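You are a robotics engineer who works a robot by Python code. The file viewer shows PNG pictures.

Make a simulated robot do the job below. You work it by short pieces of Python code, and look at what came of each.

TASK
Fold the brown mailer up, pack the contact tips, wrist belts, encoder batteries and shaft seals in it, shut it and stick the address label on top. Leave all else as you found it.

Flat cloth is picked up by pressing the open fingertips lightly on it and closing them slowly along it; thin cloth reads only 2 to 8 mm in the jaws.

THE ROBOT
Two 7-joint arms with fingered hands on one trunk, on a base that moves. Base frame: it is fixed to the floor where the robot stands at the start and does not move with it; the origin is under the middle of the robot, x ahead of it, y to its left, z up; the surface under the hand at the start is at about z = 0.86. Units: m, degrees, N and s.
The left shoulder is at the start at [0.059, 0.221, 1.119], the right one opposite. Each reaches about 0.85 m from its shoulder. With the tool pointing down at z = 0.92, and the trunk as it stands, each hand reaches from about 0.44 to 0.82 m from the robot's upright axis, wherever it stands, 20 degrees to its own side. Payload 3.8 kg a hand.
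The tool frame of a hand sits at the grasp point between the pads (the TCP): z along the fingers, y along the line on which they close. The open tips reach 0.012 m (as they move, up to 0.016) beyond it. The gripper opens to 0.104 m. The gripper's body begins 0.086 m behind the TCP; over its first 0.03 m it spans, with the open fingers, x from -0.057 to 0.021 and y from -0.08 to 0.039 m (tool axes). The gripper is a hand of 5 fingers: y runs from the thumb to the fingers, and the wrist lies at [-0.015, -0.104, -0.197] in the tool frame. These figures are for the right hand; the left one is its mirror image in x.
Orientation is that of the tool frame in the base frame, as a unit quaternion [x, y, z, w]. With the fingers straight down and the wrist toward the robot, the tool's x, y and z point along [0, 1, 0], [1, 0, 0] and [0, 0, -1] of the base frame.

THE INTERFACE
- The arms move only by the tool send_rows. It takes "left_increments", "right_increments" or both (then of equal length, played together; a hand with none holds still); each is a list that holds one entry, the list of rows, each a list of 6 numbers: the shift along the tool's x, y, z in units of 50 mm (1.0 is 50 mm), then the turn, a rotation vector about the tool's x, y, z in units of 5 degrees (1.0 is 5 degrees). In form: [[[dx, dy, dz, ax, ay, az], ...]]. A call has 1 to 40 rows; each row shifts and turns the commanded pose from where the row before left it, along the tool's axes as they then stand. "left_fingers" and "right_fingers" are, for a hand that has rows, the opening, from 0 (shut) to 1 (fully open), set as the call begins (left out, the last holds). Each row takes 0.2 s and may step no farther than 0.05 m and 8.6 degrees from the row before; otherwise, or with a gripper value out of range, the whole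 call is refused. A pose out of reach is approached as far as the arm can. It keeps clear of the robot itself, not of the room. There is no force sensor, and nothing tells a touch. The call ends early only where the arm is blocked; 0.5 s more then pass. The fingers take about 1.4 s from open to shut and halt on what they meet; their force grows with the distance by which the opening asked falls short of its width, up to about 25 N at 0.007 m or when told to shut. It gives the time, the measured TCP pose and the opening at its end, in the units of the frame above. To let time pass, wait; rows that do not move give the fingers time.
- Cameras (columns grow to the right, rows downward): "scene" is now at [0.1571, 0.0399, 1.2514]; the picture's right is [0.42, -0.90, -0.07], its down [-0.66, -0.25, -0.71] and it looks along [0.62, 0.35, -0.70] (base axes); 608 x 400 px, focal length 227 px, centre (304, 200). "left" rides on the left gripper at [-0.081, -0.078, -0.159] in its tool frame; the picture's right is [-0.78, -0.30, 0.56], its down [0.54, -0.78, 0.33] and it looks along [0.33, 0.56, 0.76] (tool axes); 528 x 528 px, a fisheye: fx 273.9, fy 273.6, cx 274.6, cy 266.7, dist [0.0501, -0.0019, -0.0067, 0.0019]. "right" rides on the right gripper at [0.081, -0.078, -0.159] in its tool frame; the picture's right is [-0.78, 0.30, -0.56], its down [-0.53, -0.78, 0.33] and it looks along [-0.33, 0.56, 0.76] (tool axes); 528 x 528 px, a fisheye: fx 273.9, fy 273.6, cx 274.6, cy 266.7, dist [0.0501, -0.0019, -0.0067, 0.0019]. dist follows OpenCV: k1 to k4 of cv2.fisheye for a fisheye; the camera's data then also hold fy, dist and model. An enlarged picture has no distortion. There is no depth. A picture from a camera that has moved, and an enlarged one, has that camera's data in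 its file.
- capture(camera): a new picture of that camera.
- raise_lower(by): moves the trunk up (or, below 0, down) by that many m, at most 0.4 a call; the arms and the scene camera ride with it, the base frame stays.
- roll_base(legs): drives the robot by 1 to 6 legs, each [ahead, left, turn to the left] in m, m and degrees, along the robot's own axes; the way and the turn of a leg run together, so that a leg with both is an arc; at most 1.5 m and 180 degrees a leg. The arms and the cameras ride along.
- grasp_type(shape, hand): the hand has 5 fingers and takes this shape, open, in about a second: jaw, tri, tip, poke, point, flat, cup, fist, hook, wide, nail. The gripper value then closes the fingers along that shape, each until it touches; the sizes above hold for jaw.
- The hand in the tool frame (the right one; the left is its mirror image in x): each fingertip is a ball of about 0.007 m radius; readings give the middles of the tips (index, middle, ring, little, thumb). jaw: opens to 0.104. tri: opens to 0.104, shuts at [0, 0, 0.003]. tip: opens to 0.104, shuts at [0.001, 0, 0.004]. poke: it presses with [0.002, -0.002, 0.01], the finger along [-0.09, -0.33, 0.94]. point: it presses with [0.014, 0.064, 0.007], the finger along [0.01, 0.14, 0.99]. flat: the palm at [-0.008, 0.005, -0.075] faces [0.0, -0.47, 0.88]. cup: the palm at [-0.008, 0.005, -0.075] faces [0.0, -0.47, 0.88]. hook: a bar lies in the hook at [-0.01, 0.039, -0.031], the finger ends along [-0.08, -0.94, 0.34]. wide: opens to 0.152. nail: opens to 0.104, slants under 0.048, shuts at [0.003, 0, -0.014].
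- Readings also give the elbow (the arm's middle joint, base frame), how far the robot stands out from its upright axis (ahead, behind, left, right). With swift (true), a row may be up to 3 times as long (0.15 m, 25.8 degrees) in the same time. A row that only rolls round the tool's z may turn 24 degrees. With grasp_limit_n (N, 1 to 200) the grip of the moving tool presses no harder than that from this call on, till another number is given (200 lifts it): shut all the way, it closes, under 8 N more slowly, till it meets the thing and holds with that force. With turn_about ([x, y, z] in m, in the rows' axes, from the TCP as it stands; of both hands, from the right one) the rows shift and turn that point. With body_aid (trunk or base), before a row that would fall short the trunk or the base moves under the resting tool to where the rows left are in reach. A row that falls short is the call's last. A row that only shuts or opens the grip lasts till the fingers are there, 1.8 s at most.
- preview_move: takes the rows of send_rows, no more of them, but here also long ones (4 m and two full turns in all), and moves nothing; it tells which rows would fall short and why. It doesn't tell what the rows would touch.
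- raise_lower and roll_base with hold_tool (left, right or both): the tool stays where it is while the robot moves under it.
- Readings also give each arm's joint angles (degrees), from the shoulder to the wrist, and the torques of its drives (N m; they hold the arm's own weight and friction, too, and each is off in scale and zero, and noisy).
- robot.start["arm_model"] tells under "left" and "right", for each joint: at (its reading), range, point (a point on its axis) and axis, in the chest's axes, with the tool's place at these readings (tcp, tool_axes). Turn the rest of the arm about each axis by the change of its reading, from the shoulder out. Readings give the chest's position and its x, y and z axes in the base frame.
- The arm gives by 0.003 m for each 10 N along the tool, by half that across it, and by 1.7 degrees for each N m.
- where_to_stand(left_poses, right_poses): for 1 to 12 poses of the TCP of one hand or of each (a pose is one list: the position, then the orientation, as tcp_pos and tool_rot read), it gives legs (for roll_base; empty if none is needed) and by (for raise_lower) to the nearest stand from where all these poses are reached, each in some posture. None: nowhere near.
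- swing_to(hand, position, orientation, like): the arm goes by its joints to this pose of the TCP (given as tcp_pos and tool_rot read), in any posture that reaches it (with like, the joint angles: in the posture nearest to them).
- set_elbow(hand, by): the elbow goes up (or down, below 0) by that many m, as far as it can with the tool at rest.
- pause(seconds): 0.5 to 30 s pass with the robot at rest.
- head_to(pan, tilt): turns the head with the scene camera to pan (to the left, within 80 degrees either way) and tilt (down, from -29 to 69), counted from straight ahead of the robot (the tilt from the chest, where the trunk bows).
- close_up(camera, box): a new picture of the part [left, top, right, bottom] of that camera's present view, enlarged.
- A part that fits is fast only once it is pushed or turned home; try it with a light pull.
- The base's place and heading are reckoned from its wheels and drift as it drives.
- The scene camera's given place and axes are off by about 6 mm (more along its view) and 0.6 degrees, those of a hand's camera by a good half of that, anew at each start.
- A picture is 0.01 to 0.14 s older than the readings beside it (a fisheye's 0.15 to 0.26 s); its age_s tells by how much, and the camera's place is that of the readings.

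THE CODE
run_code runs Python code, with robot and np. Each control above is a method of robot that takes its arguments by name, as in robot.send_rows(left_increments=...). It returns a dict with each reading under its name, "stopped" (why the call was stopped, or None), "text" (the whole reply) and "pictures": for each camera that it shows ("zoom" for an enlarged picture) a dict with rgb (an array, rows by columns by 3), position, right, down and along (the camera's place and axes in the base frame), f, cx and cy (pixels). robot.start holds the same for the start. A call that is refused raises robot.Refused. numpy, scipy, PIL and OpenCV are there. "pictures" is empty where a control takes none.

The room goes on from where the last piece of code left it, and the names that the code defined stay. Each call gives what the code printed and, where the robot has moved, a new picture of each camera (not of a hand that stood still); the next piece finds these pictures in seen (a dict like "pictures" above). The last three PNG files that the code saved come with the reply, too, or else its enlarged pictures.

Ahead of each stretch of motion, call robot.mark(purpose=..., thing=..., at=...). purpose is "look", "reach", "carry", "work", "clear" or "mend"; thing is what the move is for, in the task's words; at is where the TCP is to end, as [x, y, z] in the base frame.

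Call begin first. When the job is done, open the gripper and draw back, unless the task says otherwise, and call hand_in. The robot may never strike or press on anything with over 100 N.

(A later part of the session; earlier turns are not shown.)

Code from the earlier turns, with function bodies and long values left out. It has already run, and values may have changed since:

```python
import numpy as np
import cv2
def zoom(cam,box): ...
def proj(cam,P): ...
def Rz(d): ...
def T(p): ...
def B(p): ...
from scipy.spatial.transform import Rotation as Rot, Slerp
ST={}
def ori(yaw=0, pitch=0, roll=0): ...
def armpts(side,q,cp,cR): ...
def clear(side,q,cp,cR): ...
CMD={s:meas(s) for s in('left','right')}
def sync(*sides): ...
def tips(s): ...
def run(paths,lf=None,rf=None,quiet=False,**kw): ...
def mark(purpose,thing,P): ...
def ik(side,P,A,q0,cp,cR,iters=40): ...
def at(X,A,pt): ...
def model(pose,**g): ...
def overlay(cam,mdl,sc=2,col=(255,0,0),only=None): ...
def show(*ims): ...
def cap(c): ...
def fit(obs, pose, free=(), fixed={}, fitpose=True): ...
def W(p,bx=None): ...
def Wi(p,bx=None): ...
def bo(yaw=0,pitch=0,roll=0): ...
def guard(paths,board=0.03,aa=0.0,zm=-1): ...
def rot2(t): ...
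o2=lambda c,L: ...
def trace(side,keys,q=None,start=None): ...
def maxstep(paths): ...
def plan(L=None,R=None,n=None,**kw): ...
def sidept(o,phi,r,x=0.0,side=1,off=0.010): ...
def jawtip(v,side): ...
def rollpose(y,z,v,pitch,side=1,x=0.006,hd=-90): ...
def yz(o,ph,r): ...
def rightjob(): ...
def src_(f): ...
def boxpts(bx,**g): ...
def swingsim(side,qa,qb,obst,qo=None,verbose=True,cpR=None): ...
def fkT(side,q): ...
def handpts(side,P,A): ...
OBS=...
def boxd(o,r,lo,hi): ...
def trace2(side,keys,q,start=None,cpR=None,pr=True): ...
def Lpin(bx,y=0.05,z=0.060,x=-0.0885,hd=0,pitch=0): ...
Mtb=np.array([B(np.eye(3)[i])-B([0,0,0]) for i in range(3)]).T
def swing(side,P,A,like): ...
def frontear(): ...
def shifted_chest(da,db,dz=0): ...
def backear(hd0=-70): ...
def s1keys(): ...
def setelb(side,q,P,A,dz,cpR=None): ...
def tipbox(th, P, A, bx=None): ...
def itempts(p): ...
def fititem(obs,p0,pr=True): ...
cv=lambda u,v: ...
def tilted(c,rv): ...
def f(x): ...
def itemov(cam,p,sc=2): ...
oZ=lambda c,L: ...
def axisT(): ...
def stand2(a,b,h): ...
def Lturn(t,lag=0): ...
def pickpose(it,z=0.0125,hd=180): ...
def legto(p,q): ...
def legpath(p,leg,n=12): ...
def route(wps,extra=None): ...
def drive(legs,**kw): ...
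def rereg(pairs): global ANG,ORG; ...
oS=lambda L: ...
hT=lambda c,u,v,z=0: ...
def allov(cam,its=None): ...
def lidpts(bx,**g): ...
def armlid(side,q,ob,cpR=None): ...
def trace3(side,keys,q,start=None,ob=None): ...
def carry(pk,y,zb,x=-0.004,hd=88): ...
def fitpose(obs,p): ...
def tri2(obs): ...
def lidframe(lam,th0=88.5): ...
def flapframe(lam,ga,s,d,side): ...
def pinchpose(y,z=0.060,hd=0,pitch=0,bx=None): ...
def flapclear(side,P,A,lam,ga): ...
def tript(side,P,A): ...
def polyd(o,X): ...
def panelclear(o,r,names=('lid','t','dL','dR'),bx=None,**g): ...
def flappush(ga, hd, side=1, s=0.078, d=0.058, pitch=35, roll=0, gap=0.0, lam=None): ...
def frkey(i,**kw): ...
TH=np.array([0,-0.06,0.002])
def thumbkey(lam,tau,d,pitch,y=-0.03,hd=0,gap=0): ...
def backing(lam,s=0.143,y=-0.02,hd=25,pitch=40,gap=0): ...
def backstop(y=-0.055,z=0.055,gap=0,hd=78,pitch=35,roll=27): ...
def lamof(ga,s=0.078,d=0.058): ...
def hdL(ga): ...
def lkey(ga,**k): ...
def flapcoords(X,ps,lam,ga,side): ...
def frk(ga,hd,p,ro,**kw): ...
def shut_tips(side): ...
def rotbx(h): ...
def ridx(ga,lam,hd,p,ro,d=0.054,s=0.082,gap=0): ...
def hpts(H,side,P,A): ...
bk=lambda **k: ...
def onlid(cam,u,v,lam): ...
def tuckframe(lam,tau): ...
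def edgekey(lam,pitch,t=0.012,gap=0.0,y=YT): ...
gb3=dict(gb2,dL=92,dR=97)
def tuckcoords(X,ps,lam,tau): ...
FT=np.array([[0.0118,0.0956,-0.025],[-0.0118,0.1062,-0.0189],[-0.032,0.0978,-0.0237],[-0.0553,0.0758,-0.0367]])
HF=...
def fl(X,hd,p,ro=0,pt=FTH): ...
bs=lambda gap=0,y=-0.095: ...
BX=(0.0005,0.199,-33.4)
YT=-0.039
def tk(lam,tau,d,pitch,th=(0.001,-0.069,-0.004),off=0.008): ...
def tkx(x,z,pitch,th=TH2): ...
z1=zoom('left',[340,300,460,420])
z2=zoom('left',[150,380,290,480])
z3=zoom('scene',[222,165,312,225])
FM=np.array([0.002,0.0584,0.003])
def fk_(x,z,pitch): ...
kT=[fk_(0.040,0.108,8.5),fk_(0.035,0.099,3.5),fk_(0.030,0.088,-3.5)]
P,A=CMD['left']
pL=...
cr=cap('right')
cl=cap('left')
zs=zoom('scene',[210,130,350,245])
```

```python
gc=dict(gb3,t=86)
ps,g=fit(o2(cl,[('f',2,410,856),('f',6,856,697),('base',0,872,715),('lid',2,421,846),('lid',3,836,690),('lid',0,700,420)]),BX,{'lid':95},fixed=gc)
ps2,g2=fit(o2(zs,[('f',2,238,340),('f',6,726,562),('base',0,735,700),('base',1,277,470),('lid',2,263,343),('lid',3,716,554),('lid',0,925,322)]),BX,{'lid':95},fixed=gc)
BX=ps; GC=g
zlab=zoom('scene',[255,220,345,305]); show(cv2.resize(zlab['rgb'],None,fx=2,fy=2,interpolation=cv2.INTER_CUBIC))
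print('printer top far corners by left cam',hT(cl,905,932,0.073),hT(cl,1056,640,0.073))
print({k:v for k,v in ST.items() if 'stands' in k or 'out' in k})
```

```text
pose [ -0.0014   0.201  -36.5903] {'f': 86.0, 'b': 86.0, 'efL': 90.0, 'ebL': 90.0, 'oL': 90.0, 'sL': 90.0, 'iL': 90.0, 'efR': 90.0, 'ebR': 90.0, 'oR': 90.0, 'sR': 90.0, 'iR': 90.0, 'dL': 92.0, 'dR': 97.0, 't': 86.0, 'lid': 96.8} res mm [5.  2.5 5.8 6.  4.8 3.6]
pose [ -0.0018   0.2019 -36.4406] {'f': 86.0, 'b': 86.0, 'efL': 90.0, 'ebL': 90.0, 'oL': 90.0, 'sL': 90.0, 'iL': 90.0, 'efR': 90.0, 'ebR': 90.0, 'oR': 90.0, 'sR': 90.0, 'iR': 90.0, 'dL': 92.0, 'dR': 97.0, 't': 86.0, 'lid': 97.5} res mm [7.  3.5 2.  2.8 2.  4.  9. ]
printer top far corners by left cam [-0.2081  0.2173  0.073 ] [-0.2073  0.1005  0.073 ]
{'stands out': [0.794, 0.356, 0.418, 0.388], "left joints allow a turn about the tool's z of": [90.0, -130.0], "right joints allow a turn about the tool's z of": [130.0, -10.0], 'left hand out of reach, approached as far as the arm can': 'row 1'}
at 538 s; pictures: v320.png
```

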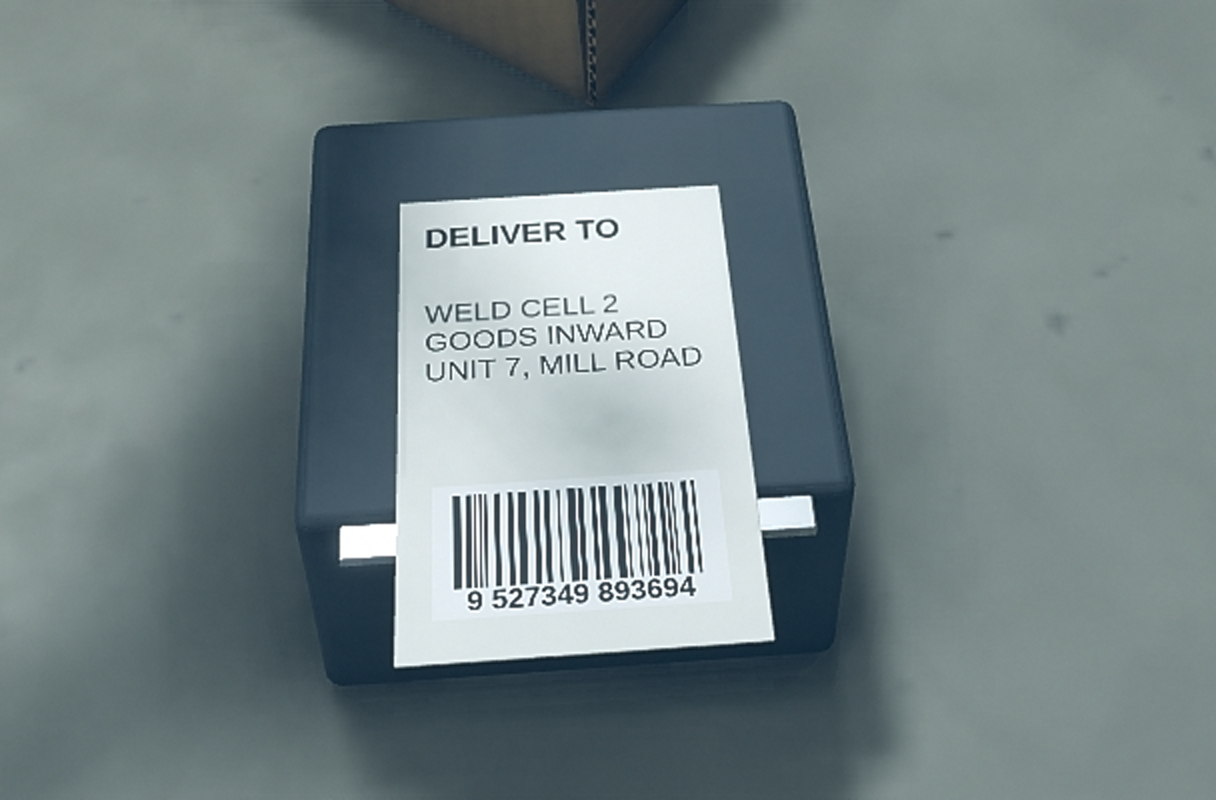

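```python
for nm,uv in dict(NL=(394,667),NR=(775,640),FR=(719,185),FL=(400,204)).items(): print(nm,hT(zlab,*uv,0.075))
pick=(np.array([-0.331,0.156,0.075]),ori(0,68)); pre=(np.array([-0.385,0.156,0.083]),ori(0,68))
place=(W([-0.051,-0.023,0.098]),bo(0,60))
def q4(P,A): return [*[float(x) for x in B(P)],*[float(x) for x in Rot.from_matrix(Mtb@A).as_quat()]]
print(robot.where_to_stand(left_poses=[q4(*pre),q4(*pick),q4(*place)])['text'][:600])
qL=np.array(ST['left_joint angles'])
for st in[(-0.80,0.17,0),(-0.85,0.17,0),(-0.83,0.05,0),(-0.83,0.17,-15),(-0.88,0.1,-15)]:
    cpR=stand2(*st); d=np.array([st[0]+0.667,st[1]-0.169,0]); s0=(CMD['left'][0]+d,CMD['left'][1]); print(st)
    q=trace2('left',[(np.array([-0.37,0.2,0.17]),ori(-8,52)),pre,pick,(np.array([-0.33,0.156,0.15]),ori(0,64)),(W([-0.06,-0.023,0.14]),bo(0,60)),place],qL,start=s0,cpR=cpR)
```

```text
NL [-0.3451  0.1969  0.075 ]
NR [-0.3442  0.1213  0.075 ]
FR [-0.2313  0.1223  0.075 ]
FL [-0.2323  0.1979  0.075 ]
legs: [[0.0, -0.15, 0.0]]
by: 0.0
(-0.8, 0.17, 0)
[-0.295 -0.221  0.17 ] [31, 41, -67, 141, -43, -75, 73] elb [-0.65  0.56  0.14] {'printer': 0.069, 'yellow': 0.322, 'brd': 0.437, 'table': 0.168, '-err': -0.0}
[-0.281 -0.265  0.083] [24, 27, -81, 113, -82, -81, 93] elb [-0.67  0.49  0.09] {'printer': 0.054, 'yellow': 0.274, 'brd': 0.435, 'table': 0.071, '-err': -0.0}
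[-0.238 -0.233  0.075] [28, 25, -77, 106, -78, -77, 97] elb [-0.65  0.48  0.09] {'printer': 0.0, 'yellow': 0.249, 'brd': 0.407, 'table': 0.047, '-err': -0.0}
[-0.237 -0.232  0.15 ] [30, 25, -72, 119, -66, -76, 81] elb [-0.64  0.49  0.1 ] {'printer': 0.008, 'yellow': 0.253, 'brd': 0.409, 'table': 0.066, '-err': -0.0}
[-0.06  -0.023  0.14 ] [75, 31, -92, 65, -93, -24, 171] elb [-0.51  0.51  0.26] {'printer': 0.041, 'yellow': 0.271, 'brd': 0.427, 'table': 0.095, '-err': -0.004}
[-0.051 -0.023  0.098] [72, 26, -93, 58, -94, -27, 171] elb [-0.51  0.49  0.24] {'printer': 0.005, 'yellow': 0.327, 'brd': 0.482, 'table': 0.064, '-err': -0.007}
(-0.85, 0.17, 0)
[-0.295 -0.221  0.17 ] [33, 39, -62, 133, -37, -69, 72] elb [-0.69  0.55  0.14] {'printer': 0.069, 'yellow': 0.322, 'brd': 0.443, 'table': 0.168, '-err': -0.0}
[-0.281 -0.265  0.083] [26, 25, -75, 108, -79, -75, 95] elb [-0.71  0.48  0.09] {'printer': 0.054, 'yellow': 0.274, 'brd': 0.435, 'table': 0.071, '-err': -0.0}
[-0.238 -0.233  0.075] [30, 22, -72, 99, -76, -71, 99] elb [-0.68  0.47  0.1 ] {'printer': 0.0, 'yellow': 0.249, 'brd': 0.407, 'table': 0.047, '-err': -0.0}
[-0.237 -0.232  0.15 ] [33, 23, -67, 112, -63, -70, 82] elb [-0.67  0.48  0.1 ] {'printer': 0.008, 'yellow': 0.253, 'brd': 0.409, 'table': 0.066, '-err': -0.0}
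[-0.06  -0.023  0.14 ] [75, 23, -88, 52, -95, -21, 171] elb [-0.55  0.47  0.25] {'printer': 0.041, 'yellow': 0.271, 'brd': 0.427, 'table': 0.095, '-err': -0.012}
[-0.051 -0.023  0.098] [73, 18, -91, 45, -96, -24, 171] elb [-0.55  0.45  0.24] {'printer': 0.006, 'yellow': 0.313, 'brd': 0.473, 'table': 0.074, '-err': -0.018}
(-0.83, 0.05, 0)
[-0.295 -0.221  0.17 ] [14, 67, -42, 143, -37, -56, 88] elb [-0.75  0.53  0.22] {'printer': 0.069, 'yellow': 0.242, 'brd': 0.352, 'table': 0.164, '-err': -0.006}
[-0.281 -0.265  0.083] [7, 44, -57, 122, -85, -65, 104] elb [-0.77  0.45  0.12] {'printer': 0.054, 'yellow': 0.274, 'brd': 0.435, 'table': 0.071, '-err': -0.0}
[-0.238 -0.233  0.075] [13, 39, -55, 113, -82, -60, 106] elb [-0.74  0.43  0.11] {'printer': 0.0, 'yellow': 0.249, 'brd': 0.407, 'table': 0.047, '-err': -0.0}
[-0.237 -0.232  0.15 ] [15, 42, -49, 127, -63, -59, 87] elb [-0.73  0.45  0.12] {'printer': 0.008, 'yellow': 0.253, 'brd': 0.409, 'table': 0.066, '-err': -0.0}
[-0.06  -0.023  0.14 ] [54, 12, -6, 41, -66, 42, 81] elb [-0.56  0.33  0.18] {'printer': 0.041, 'yellow': 0.271, 'brd': 0.427, 'table': 0.09, '-err': -0.0}
[-0.051 -0.023  0.098] [66, 8, 0, 11, -61, 51, 61] elb [-0.53  0.31  0.23] {'printer': 0.012, 'yellow': 0.343, 'brd': 0.482, 'table': 0.056, '-err': -0.0}
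(-0.83, 0.17, -15)
[-0.295 -0.221  0.17 ] [26, 56, -61, 143, -44, -83, 82] elb [-0.6   0.57  0.18] {'printer': 0.069, 'yellow': 0.322, 'brd': 0.44, 'table': 0.157, '-err': -0.015}
[-0.281 -0.265  0.083] [22, 37, -75, 118, -79, -91, 94] elb [-0.62  0.5   0.11] {'printer': 0.054, 'yellow': 0.274, 'brd': 0.435, 'table': 0.071, '-err': -0.0}
[-0.238 -0.233  0.075] [26, 36, -71, 111, -74, -86, 98] elb [-0.6   0.49  0.11] {'printer': 0.0, 'yellow': 0.249, 'brd': 0.407, 'table': 0.047, '-err': -0.0}
[-0.237 -0.232  0.15 ] [29, 38, -66, 125, -63, -85, 84] elb [-0.59  0.5   0.13] {'printer': 0.008, 'yellow': 0.253, 'brd': 0.409, 'table': 0.066, '-err': -0.0}
[-0.06  -0.023  0.14 ] [73, 51, -90, 73, -90, -27, 171] elb [-0.5   0.52  0.27] {'printer': 0.041, 'yellow': 0.271, 'brd': 0.427, 'table': 0.095, '-err': -0.003}
[-0.051 -0.023  0.098] [71, 46, -93, 66, -90, -31, 171] elb [-0.49  0.5   0.25] {'printer': 0.005, 'yellow': 0.329, 'brd': 0.482, 'table': 0.061, '-err': -0.005}
(-0.88, 0.1, -15)
[-0.295 -0.221  0.17 ] [21, 76, -48, 143, -35, -70, 97] elb [-0.67  0.56  0.26] {'printer': 0.069, 'yellow': 0.274, 'brd': 0.397, 'table': 0.165, '-err': -0.004}
[-0.281 -0.265  0.083] [16, 48, -63, 120, -76, -82, 102] elb [-0.68  0.48  0.14] {'printer': 0.054, 'yellow': 0.274, 'brd': 0.435, 'table': 0.071, '-err': -0.0}
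[-0.238 -0.233  0.075] [21, 46, -60, 111, -72, -76, 106] elb [-0.67  0.47  0.14] {'printer': 0.0, 'yellow': 0.249, 'brd': 0.407, 'table': 0.047, '-err': -0.0}
[-0.237 -0.232  0.15 ] [23, 51, -54, 126, -58, -75, 92] elb [-0.66  0.48  0.16] {'printer': 0.008, 'yellow': 0.253, 'brd': 0.409, 'table': 0.066, '-err': -0.0}
[-0.06  -0.023  0.14 ] [72, 51, -87, 65, -92, -24, 171] elb [-0.55  0.45  0.27] {'printer': 0.041, 'yellow': 0.271, 'brd': 0.427, 'table': 0.095, '-err': -0.011}
[-0.051 -0.023  0.098] [69, 46, -87, 58, -94, -27, 171] elb [-0.54  0.43  0.25] {'printer': 0.002, 'yellow': 0.304, 'brd': 0.466, 'table': 0.071, '-err': -0.014}
at 538 s; pictures: scene
```

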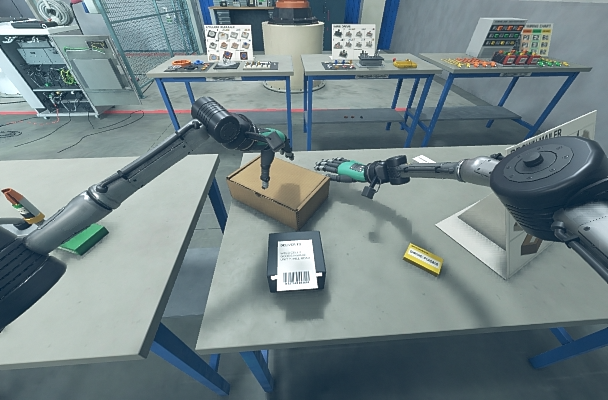

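```python
def armobs(side,P,A,q,cpR):
    o,rr,pts=armpts(side,q,*cpR); return round(boxd(o,rr,*OBS['printer']),3),round(boxd(o,rr,[-0.41,-1.04,-0.05],[0.29,0.351,0]),3)
for st in[(-0.80,0.24,0),(-0.80,0.30,0),(-0.83,0.27,0),(-0.83,0.27,-10)]:
  for off in(0,-10):
    cpR=stand2(*st); d=np.array([st[0]+0.667,st[1]-0.169,0]); last=(CMD['left'][0]+d,CMD['left'][1]); q=qL.copy(); out=[]
    for k in [(np.array([-0.36,0.22,0.16]),ori(-12+off/2,50)),(np.array([-0.385,0.156,0.083]),ori(off,68)),(np.array([-0.331,0.156,0.075]),ori(off,68)),(np.array([-0.33,0.156,0.15]),ori(off,62)),(W([-0.06,-0.023,0.14]),bo(off,56)),(W([-0.051,-0.023,0.103]),bo(off,56))]:
        sl=Slerp([0,1],Rot.from_matrix([last[1],k[1]]))
        for t in np.linspace(0.125,1,8): q,e,ea=ik('left',last[0]*(1-t)+k[0]*t,sl(t).as_matrix(),q,*cpR)
        out.append((np.round(q).astype(int).tolist(),round(e*1000),np.round(armpts('left',q,*cpR)[2][3],2).tolist())); last=k
    print(st,off,out[1],out[5],armobs('left',*k,q,cpR))
```

```text
(-0.8, 0.24, 0) 0 ([28, 13, -85, 103, -81, -85, 90], 0, [-0.65, 0.5, 0.08]) ([49, 1, -26, 48, -61, 19, 80], 0, [-0.54, 0.45, 0.16]) (np.float64(0.026), np.float64(0.077))
(-0.8, 0.24, 0) -10 ([24, 20, -80, 108, -83, -71, 94], 0, [-0.67, 0.53, 0.08]) ([59, 2, -30, 32, -49, 34, 72], 0, [-0.51, 0.45, 0.19]) (np.float64(0.048), np.float64(0.079))
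(-0.8, 0.3, 0) 0 ([34, 2, -91, 91, -75, -91, 91], 0, [-0.62, 0.5, 0.09]) ([52, -11, -15, 39, -70, 20, 73], 0, [-0.54, 0.46, 0.17]) (np.float64(0.026), np.float64(0.077))
(-0.8, 0.3, 0) -10 ([31, 9, -87, 98, -78, -77, 93], 0, [-0.63, 0.54, 0.08]) ([65, -10, -17, 17, -55, 35, 63], 0, [-0.5, 0.46, 0.23]) (np.float64(0.048), np.float64(0.079))
(-0.83, 0.27, 0) 0 ([32, 7, -85, 94, -77, -84, 92], 0, [-0.66, 0.5, 0.09]) ([68, -12, 0, 11, -60, 30, 52], 1, [-0.53, 0.43, 0.24]) (np.float64(0.026), np.float64(0.077))
(-0.83, 0.27, 0) -10 ([28, 14, -80, 100, -80, -70, 95], 0, [-0.67, 0.53, 0.08]) ([70, -10, -2, 8, -67, 39, 60], 19, [-0.52, 0.43, 0.25]) (np.float64(0.046), np.float64(0.087))
(-0.83, 0.27, -10) 0 ([32, 14, -82, 100, -76, -91, 90], 0, [-0.61, 0.5, 0.09]) ([47, 5, -15, 50, -69, 18, 83], 0, [-0.54, 0.46, 0.15]) (np.float64(0.026), np.float64(0.077))
(-0.83, 0.27, -10) -10 ([28, 21, -78, 106, -78, -78, 94], 0, [-0.63, 0.54, 0.09]) ([55, 6, -17, 36, -59, 33, 76], 0, [-0.51, 0.46, 0.18]) (np.float64(0.048), np.float64(0.079))
at 538 s; pictures: none, as the robot has not moved
```

```python
P,A=CMD['right']
kR=[(P+[0.003,-0.004,0.04],A),(P+[-0.01,-0.012,0.115],ori(42,10,-7))]
kL=[(np.array([-0.16,0.2,0.175]),ori(-18,36))]
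qR2=trace2('right',kR,np.array(ST['right_joint angles'])); qL2=trace2('left',kL,np.array(ST['left_joint angles']))
p=plan(L=kL,R=kR)
st=(-0.785,0.19,0); cpR=stand2(*st); d=np.array([st[0]+0.667,st[1]-0.169,0])
def trace4(side,keys,q,last,cpR):
    for k in keys:
        sl=Slerp([0,1],Rot.from_matrix([last[1],k[1]])); b_=9
        for t in np.linspace(0.125,1,8):
            q,e,ea=ik(side,last[0]*(1-t)+k[0]*t,sl(t).as_matrix(),q,*cpR); b_=min(b_,clear(side,q,*cpR)[0])
        print(np.round(k[0],3),np.round(q).astype(int).tolist(),round(e*1000),np.round(armpts(side,q,*cpR)[2][3],2),'brd',round(b_,3),armobs(side,*k,q,cpR)); last=k
    return q
qq=trace4('left',[(np.array([-0.37,0.18,0.14]),ori(-6,58)),(np.array([-0.385,0.158,0.083]),ori(-2,68)),(np.array([-0.331,0.158,0.075]),ori(-2,68)),(np.array([-0.33,0.158,0.15]),ori(-3,62)),(W([-0.06,-0.023,0.14]),bo(-2,57)),(W([-0.051,-0.023,0.103]),bo(-2,57))],qL2,(kL[-1][0]+d,kL[-1][1]),cpR)
pin=lambda z=0:at(W([0.046,-0.03,0.084+0.007+z]),bo(76,8,-8),FT[0])
qr=trace4('right',[pin(0.03),pin(0),at(W([-0.03,-0.02,0.09]),bo(70,16,-3),FT[0])],qR2,(kR[-1][0]+d,kR[-1][1]),cpR)
o,rr=hpts(HF,'right',*pin(0)); print(np.round([Wi(x) for x in o[[0,4,8,12,16]]],3))
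```

```text
[ 0.15  -0.137  0.04 ] [100, 25, -140, 51, 28, 26, 78] elb [-0.36 -0.16  0.35] {'printer': 0.125, 'yellow': 0.128, 'brd': 0.087, 'table': 0.038, '-err': -0.0}
[ 0.145 -0.152  0.115] [115, 28, -141, 64, -19, 22, 127] elb [-0.38 -0.17  0.42] {'printer': 0.147, 'yellow': 0.167, 'brd': 0.089, 'table': 0.089, '-err': -0.0}
[-0.127 -0.095  0.175] [46, 42, -56, 129, 2, -63, 58] elb [-0.47  0.57  0.18] {'printer': 0.094, 'yellow': 0.336, 'brd': 0.416, 'table': 0.189, '-err': -0.0}
rows 6 board 0.088 arm-arm 0.17 zmin 0.044 ikerr 0.0001 every row is in reach
[-0.37  0.18  0.14] [26, 32, -75, 131, -62, -76, 77] 0 [-0.64  0.54  0.1 ] brd 0.478 (np.float64(0.115), np.float64(0.132))
[-0.385  0.158  0.083] [23, 25, -83, 113, -83, -81, 92] 0 [-0.66  0.51  0.08] brd 0.443 (np.float64(0.105), np.float64(0.071))
[-0.331  0.158  0.075] [28, 23, -79, 106, -79, -77, 96] 0 [-0.64  0.5   0.09] brd 0.416 (np.float64(0.05), np.float64(0.047))
[-0.33   0.158  0.15 ] [30, 24, -73, 121, -64, -75, 78] 0 [-0.62  0.5   0.1 ] brd 0.417 (np.float64(0.091), np.float64(0.128))
[-0.063  0.218  0.14 ] [46, 15, -32, 65, -66, 18, 98] 0 [-0.54  0.47  0.15] brd 0.432 (np.float64(0.061), np.float64(0.111))
[-0.056  0.213  0.103] [45, 8, -24, 56, -62, 24, 85] 0 [-0.54  0.44  0.14] brd 0.504 (np.float64(0.027), np.float64(0.073))
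[-0.042  0.078  0.085] [102, 9, -141, 37, -18, 27, 135] 0 [-0.46 -0.06  0.36] brd 0.155 (np.float64(0.11), np.float64(0.119))
[-0.042  0.078  0.055] [98, 8, -139, 33, -18, 27, 132] 0 [-0.46 -0.06  0.34] brd 0.214 (np.float64(0.081), np.float64(0.089))
[-0.1    0.144  0.04 ] [108, 11, -146, 66, -37, -2, 166] 2 [-0.46 -0.07  0.39] brd 0.218 (np.float64(0.041), np.float64(0.071))
[[ 0.046 -0.03   0.091]
 [ 0.072 -0.025  0.09 ]
 [ 0.089 -0.038  0.096]
 [ 0.104 -0.066  0.109]
 [ 0.006 -0.063  0.103]]
at 538 s; pictures: scene
```

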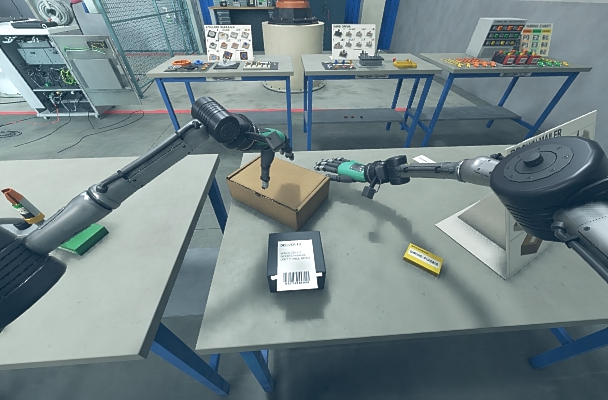

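```python
mark('reach','address label',np.array([-0.385,0.158,0.083]))
r=run(p,lf=0.38)
legs=[legto(axisT(),(-0.785,0.19,axisT()[2]))]; print(legs)
r=drive(legs); sync()
c=cap('scene'); cl=cap('left'); cr=cap('right')
show(overlay(c,model(BX,**GC),only=['lid','f','oL','oR']),overlay(cl,model(BX,**GC),only=['lid','f','oL','oR']),overlay(cr,model(BX,**GC),only=['lid','f','oL','oR']))
```

```text
left jaw p [-0.1615  0.2     0.1724] ypr [-18.   35.8   0.1] err mm [-1.5  0.  -2.6] deg 0.2 gap 0.0385 q [45.8, 42.0, -56.2, 129.2, 1.6, -63.3, 58.4] elb [-0.47   0.57   0.183]
right flat p [ 0.0259 -0.0045  0.1164] ypr [41.9 10.2 -7. ] err mm [1.5 2.4 0.9] deg 0.2 gap 0.0962 q [117.0, 24.4, -147.8, 63.3, -3.6, 21.0, 118.1] elb [-0.373 -0.155  0.428]
[[-0.11781537007064183, 0.022241412725314196, 0.0]]
stopped None axis [-0.788  0.189  0.381]
left jaw p [-0.2785  0.2215  0.1724] ypr [-17.9  35.7   0.1] err mm [ 2.9  1.9 -2.6] deg 0.4 gap 0.0385 q [45.8, 42.0, -56.2, 129.2, 1.6, -63.3, 58.4] elb [-0.592  0.587  0.186]
right flat p [-0.0908  0.0174  0.1158] ypr [41.9 10.2 -7. ] err mm [6.6 5.  0.3] deg 0.2 gap 0.0962 q [117.1, 24.4, -147.8, 63.4, -3.7, 20.9, 118.1] elb [-0.492 -0.135  0.428]
at 542 s; pictures: scene, right, left, v321.png, v322.png, v323.png
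```

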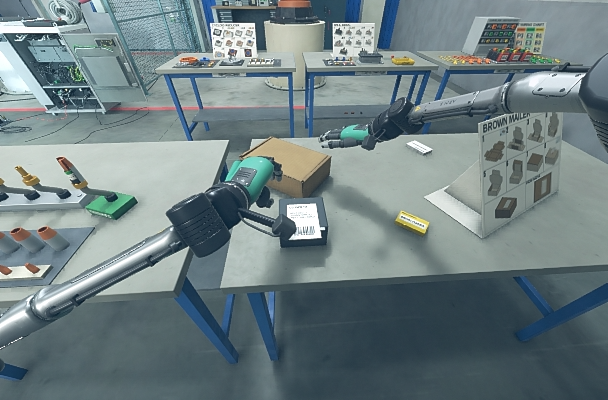

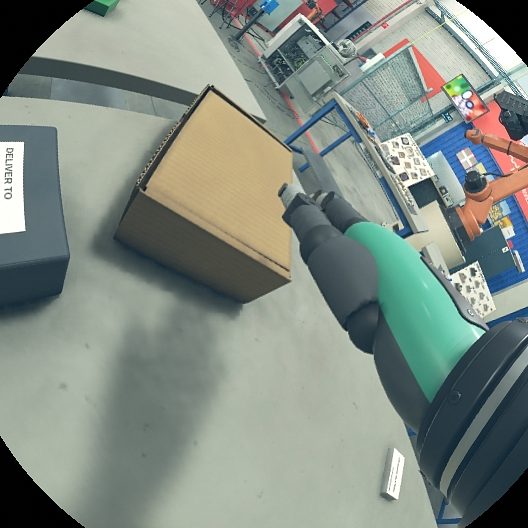

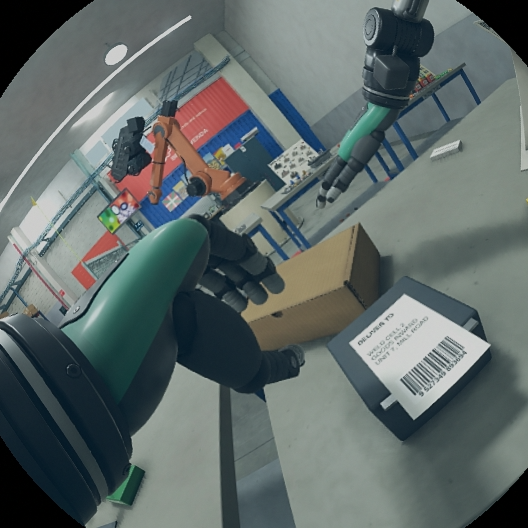

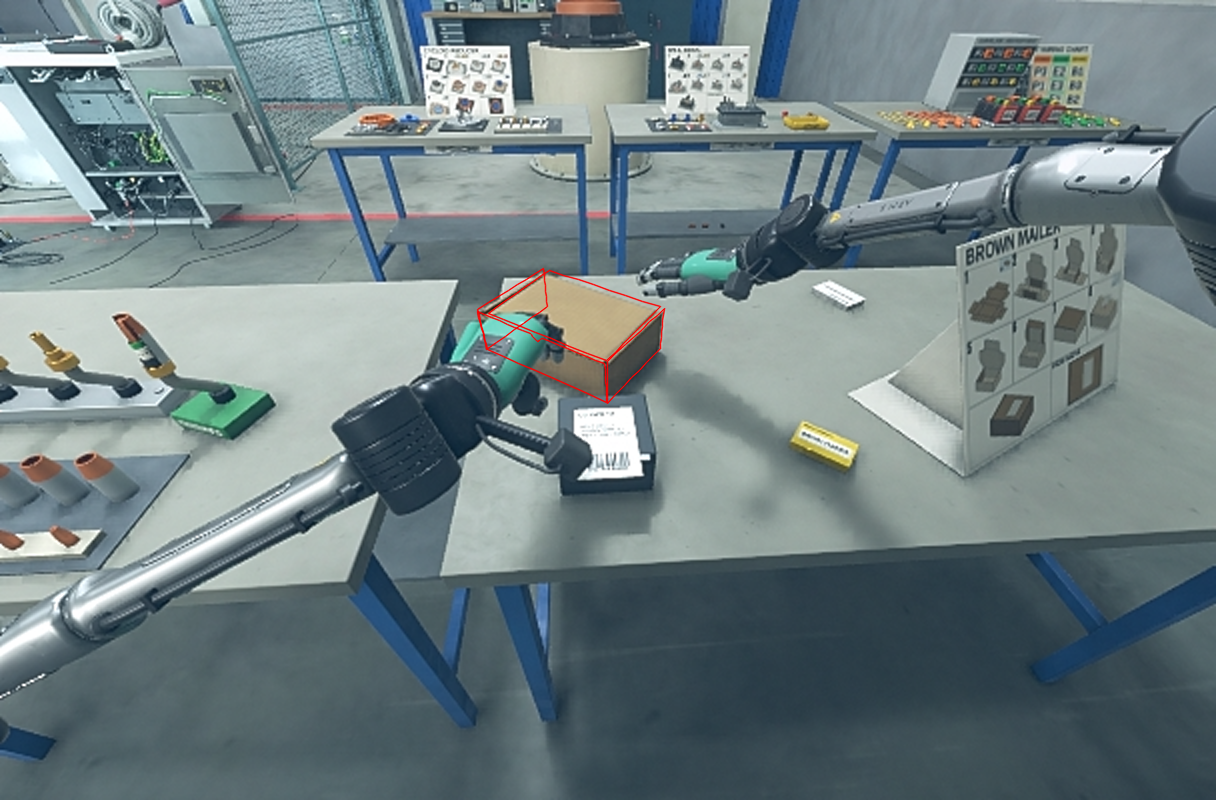

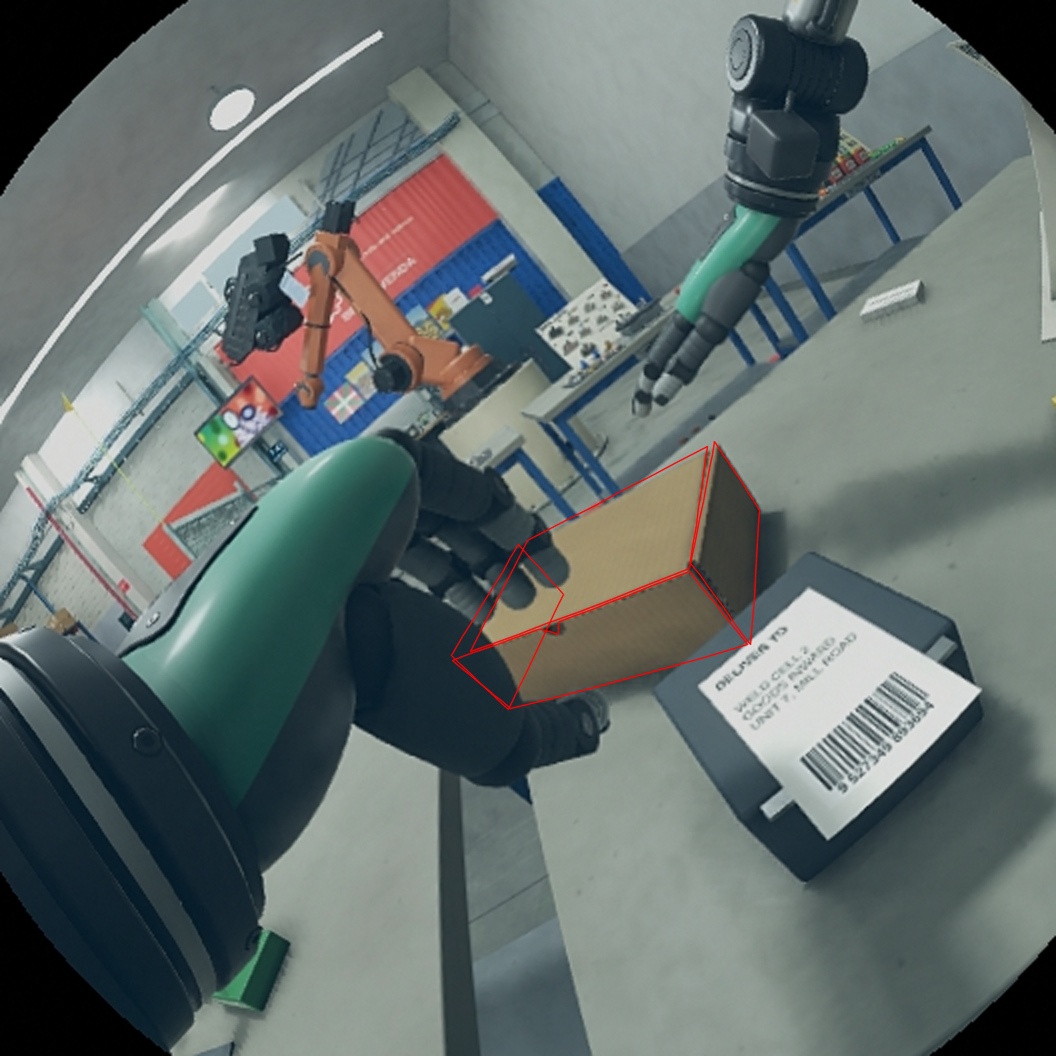

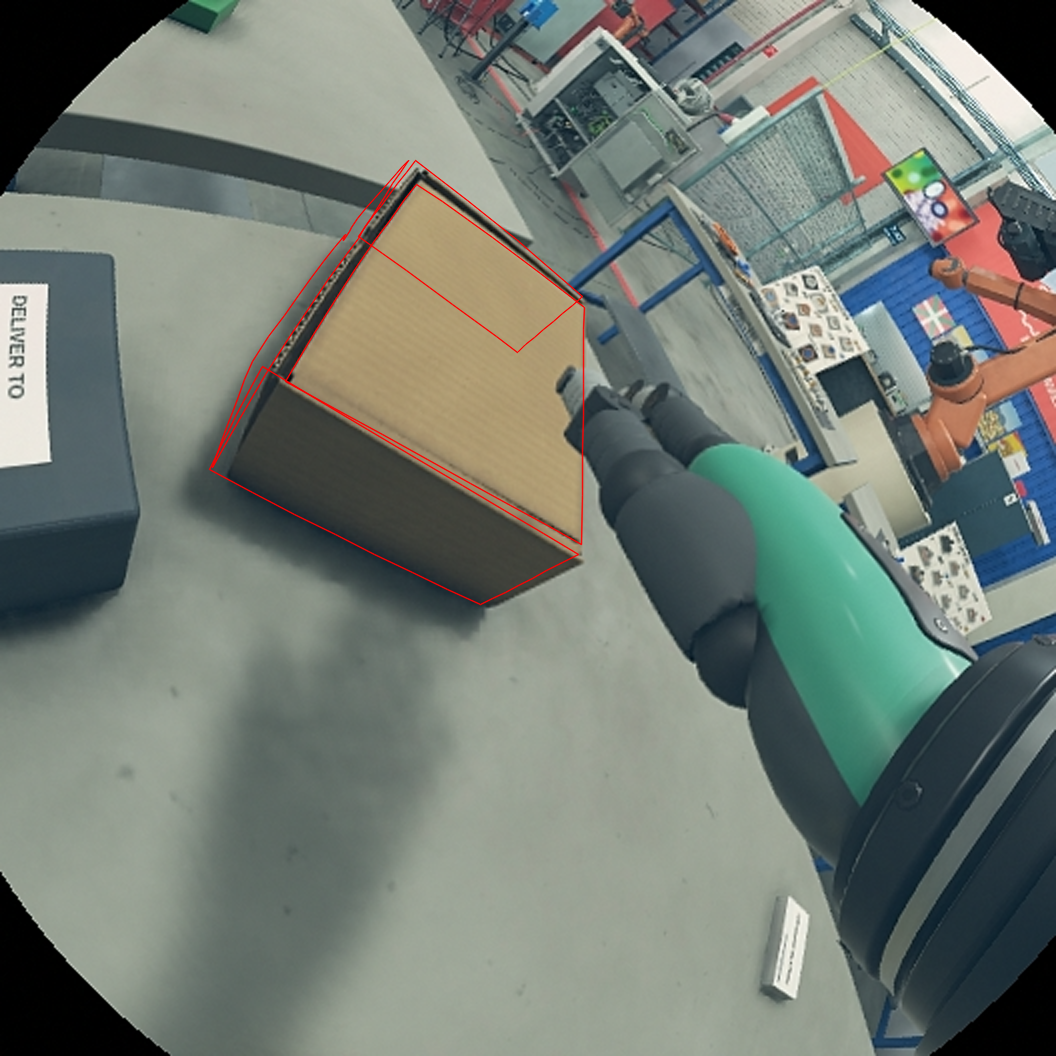

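```python
ZA=zoom('left',[320,265,500,445]); show(cv2.resize(ZA['rgb'],None,fx=2,fy=2,interpolation=cv2.INTER_CUBIC))
for nm,uv in dict(NL=(829,839),NR=(981,689),FR=(809,588),FL=(699,688)).items(): print(nm,hT(cl,*uv,0.075))
kL=[(np.array([-0.365,0.18,0.135]),ori(-7,57)),(np.array([-0.388,0.158,0.081]),ori(-1,68))]
p=plan(L=kL,aa=0.0)
print([round(boxd(tp[None],0.008,[-0.346,0.098,0],[-0.203,0.22,0.077]),3) for k in p['left'] for tp in [k[0]+k[1]@np.array([0,-0.028,0.004])]])
mark('reach','address label',kL[-1][0])
r=run(p)
cl=cap('left'); ZB=zoom('left',[220,230,420,430]); show(cv2.resize(cl['rgb'],None,fx=2,fy=2,interpolation=cv2.INTER_CUBIC),cv2.resize(ZB['rgb'],None,fx=2,fy=2,interpolation=cv2.INTER_CUBIC))
print(np.round(tips('left'),4))
```

```text
NL [-0.3473  0.1928  0.075 ]
NR [-0.3457  0.1172  0.075 ]
FR [-0.2323  0.1191  0.075 ]
FL [-0.2345  0.1955  0.075 ]
rows 7 board 0.441 arm-arm 0.173 zmin 0.008 ikerr 0.0 every row is in reach
[np.float64(0.065), np.float64(0.058), np.float64(0.047), np.float64(0.038), np.float64(0.035), np.float64(0.037), np.float64(0.041)]
left jaw p [-0.3899  0.1589  0.0811] ypr [-1.1 68.4 -0.3] err mm [-1.9  0.9  0.1] deg 0.5 gap 0.0385 q [22.6, 23.7, -82.3, 111.2, -84.8, -81.4, 92.6] elb [-0.668  0.501  0.086]
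right flat p [-0.0918  0.0181  0.1174] ypr [41.9 10.2 -7. ] err mm [-1.   0.7  1.6] deg 0.0 gap 0.0962 q [117.0, 24.4, -147.7, 63.4, -3.8, 20.9, 118.2] elb [-0.492 -0.135  0.428]
[[-0.3762  0.1525  0.1037]
 [-0.3767  0.1693  0.1034]
 [-0.3784  0.1855  0.1073]
 [-0.3896  0.2027  0.1125]
 [-0.3981  0.1591  0.0544]]
at 544 s; pictures: scene, left, v324.png, v325.png, v326.png
```

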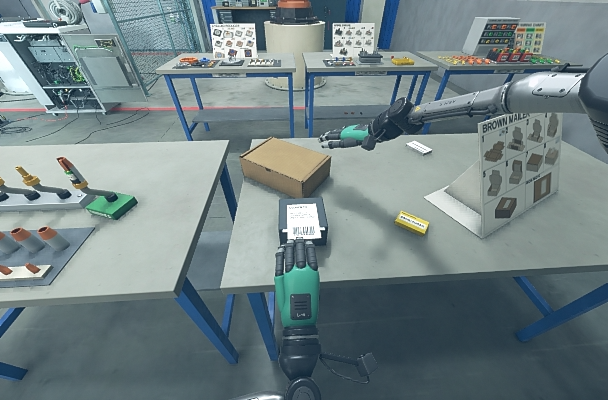

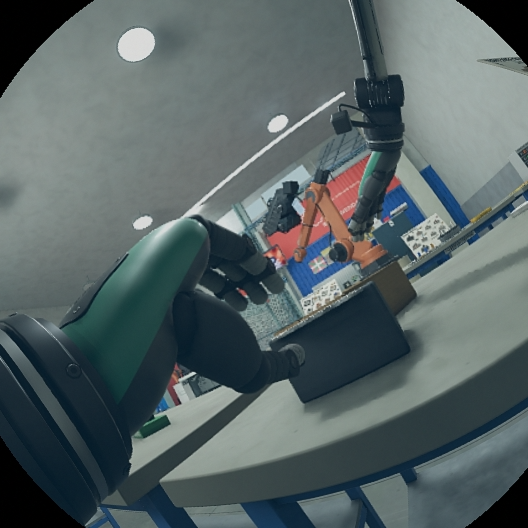

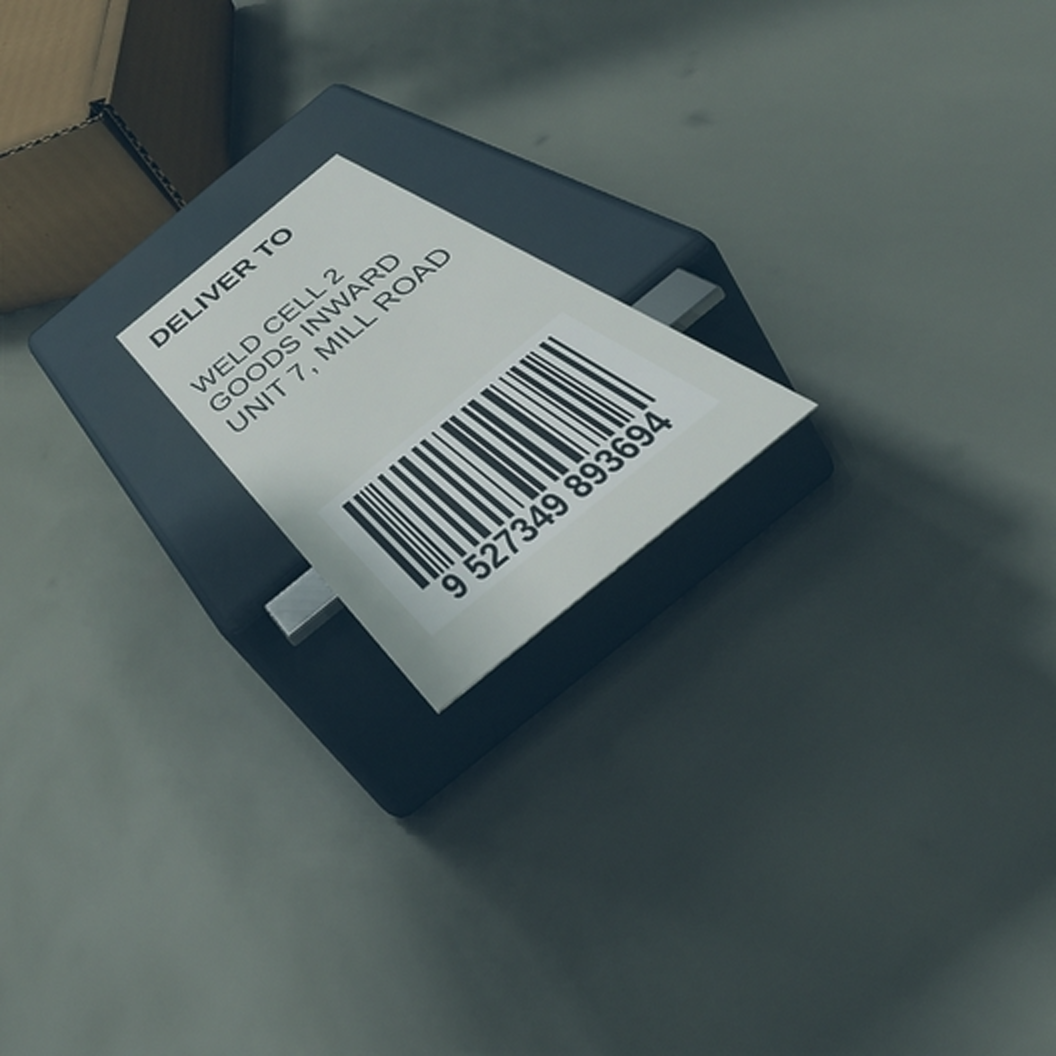

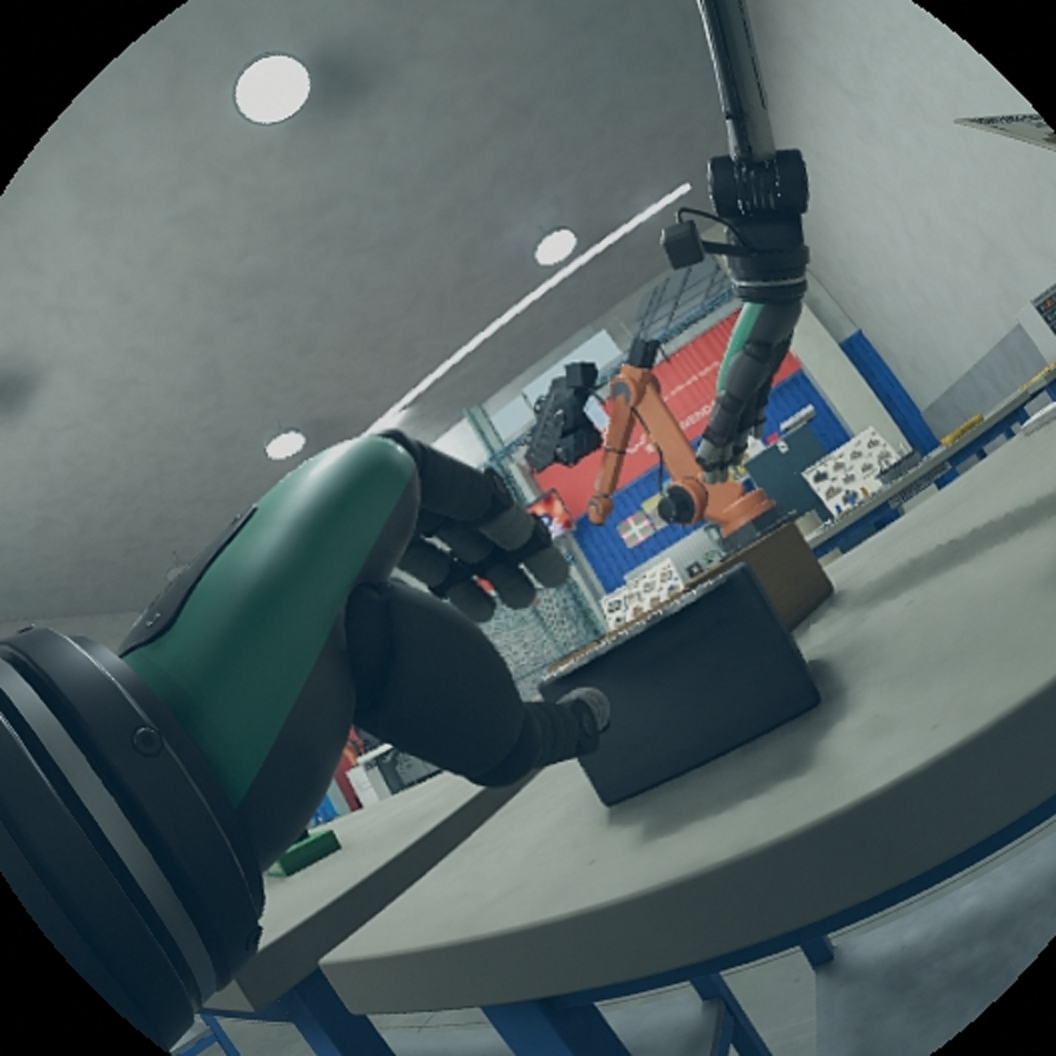

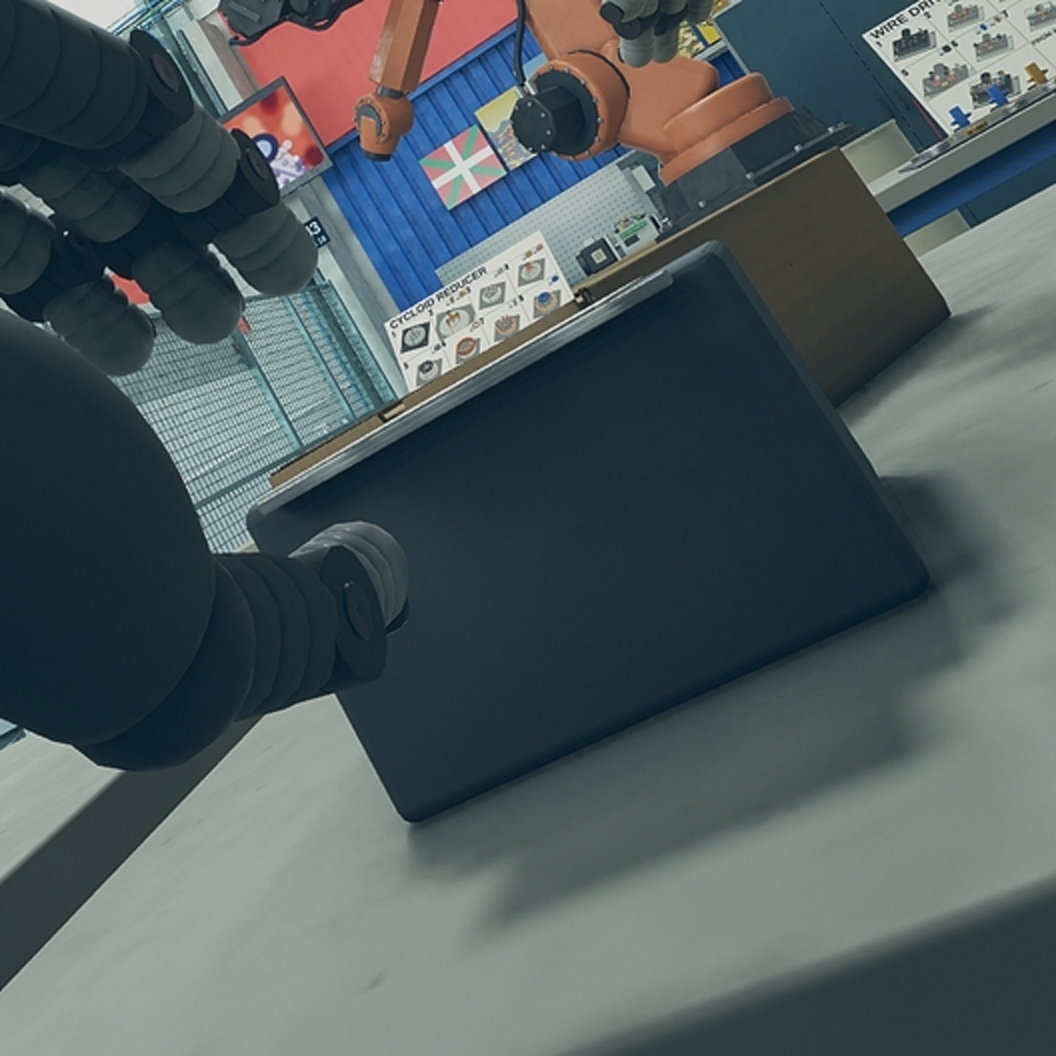

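```python
ZC=zoom('left',[265,265,365,365]); show(cv2.resize(ZC['rgb'],None,fx=2,fy=2,interpolation=cv2.INTER_CUBIC))
print(T(ZC['position']))
for z in(0.068,0.070,0.072,0.075):
    X=[hT(ZA,*uv,z) for uv in((440,714),(819,405),(337,154),(117,338))]; print(z,np.round(X,4).tolist(),np.round(proj(ZC,B(np.array(X)))*2).tolist())
print(tri2([(ZA,399,819),(ZB,412,825)]),tri2([(ZA,835,467),(ZB,933,587)]),tri2([(ZA,724,292),(ZB,668,272)]))
```

```text
[-0.5692  0.0819  0.0665]
0.068 [[-0.3435, 0.1932, 0.068], [-0.342, 0.1145, 0.068], [-0.2238, 0.1163, 0.068], [-0.2254, 0.1953, 0.068]] [[112.0, 744.0], [880.0, 310.0], [993.0, 254.0], [453.0, 558.0]]
0.07 [[-0.3447, 0.1932, 0.07], [-0.3432, 0.1154, 0.07], [-0.2263, 0.1171, 0.07], [-0.2278, 0.1952, 0.07]] [[97.0, 727.0], [856.0, 294.0], [976.0, 244.0], [441.0, 547.0]]
0.072 [[-0.3458, 0.1932, 0.072], [-0.3444, 0.1162, 0.072], [-0.2287, 0.118, 0.072], [-0.2303, 0.1952, 0.072]] [[81.0, 709.0], [831.0, 279.0], [959.0, 234.0], [428.0, 536.0]]
0.075 [[-0.3476, 0.1931, 0.075], [-0.3462, 0.1174, 0.075], [-0.2324, 0.1192, 0.075], [-0.2339, 0.1951, 0.075]] [[57.0, 683.0], [795.0, 256.0], [933.0, 218.0], [408.0, 519.0]]
(array([-0.3108,  0.2159, -0.0062]), array([1., 1.])) (array([-0.3096,  0.0962, -0.0047]), array([1., 1.])) (array([-0.3199,  0.1053,  0.0694]), array([0.8, 0.8]))
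at 544 s; pictures: v327.png
```

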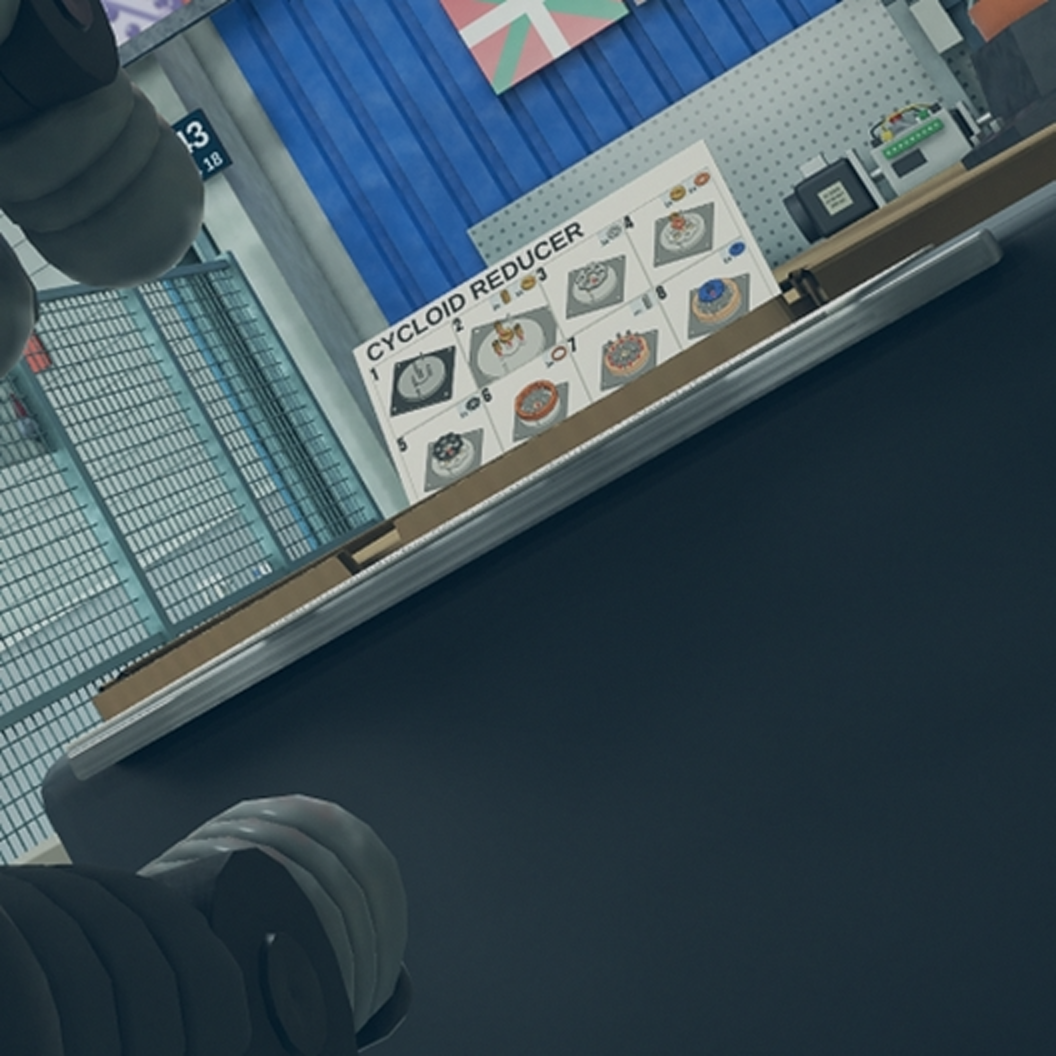

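```python
print(np.round(proj(ZB,B(tips('left')))*2)); print(np.round(proj(ZC,B(tips('left')))*2))
k=(np.array([-0.332,0.153,0.074]),ori(0.5,68))
mark('reach','address label',k[0])
r=run(plan(L=[k],n=5),lf=0.25)
cl=cap('left'); ZB=zoom('left',[230,250,390,410]); zs=zoom('scene',[265,185,345,265])
show(cv2.resize(ZB['rgb'],None,fx=2,fy=2,interpolation=cv2.INTER_CUBIC),cv2.resize(zs['rgb'],None,fx=2,fy=2,interpolation=cv2.INTER_CUBIC))
print(np.round(tips('left'),4))
```

```text
[[289. 248.]
 [215. 298.]
 [132. 324.]
 [ 16. 351.]
 [357. 558.]]
[[ 140.  179.]
 [ -28.  292.]
 [-215.  352.]
 [-476.  411.]
 [ 293.  877.]]
rows 5 board 0.403 arm-arm 0.195 zmin 0.001 ikerr 0.0 every row is in reach
left jaw p [-0.3344  0.1537  0.0746] ypr [ 0.4 68.3 -0.2] err mm [-2.4  0.7  0.6] deg 0.4 gap 0.0263 q [26.2, 19.5, -77.7, 102.9, -80.9, -77.4, 95.2] elb [-0.646  0.485  0.088]
right flat p [-0.0916  0.0183  0.1174] ypr [41.9 10.2 -7. ] err mm [-0.9  0.9  1.6] deg 0.0 gap 0.0962 q [117.0, 24.4, -147.7, 63.4, -3.8, 20.9, 118.2] elb [-0.492 -0.135  0.428]
[[-0.3235  0.1479  0.0926]
 [-0.3226  0.1651  0.0918]
 [-0.3272  0.181   0.0937]
 [-0.3373  0.196   0.1002]
 [-0.3396  0.1529  0.0542]]
at 546 s; pictures: scene, left, v328.png, v329.png
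```

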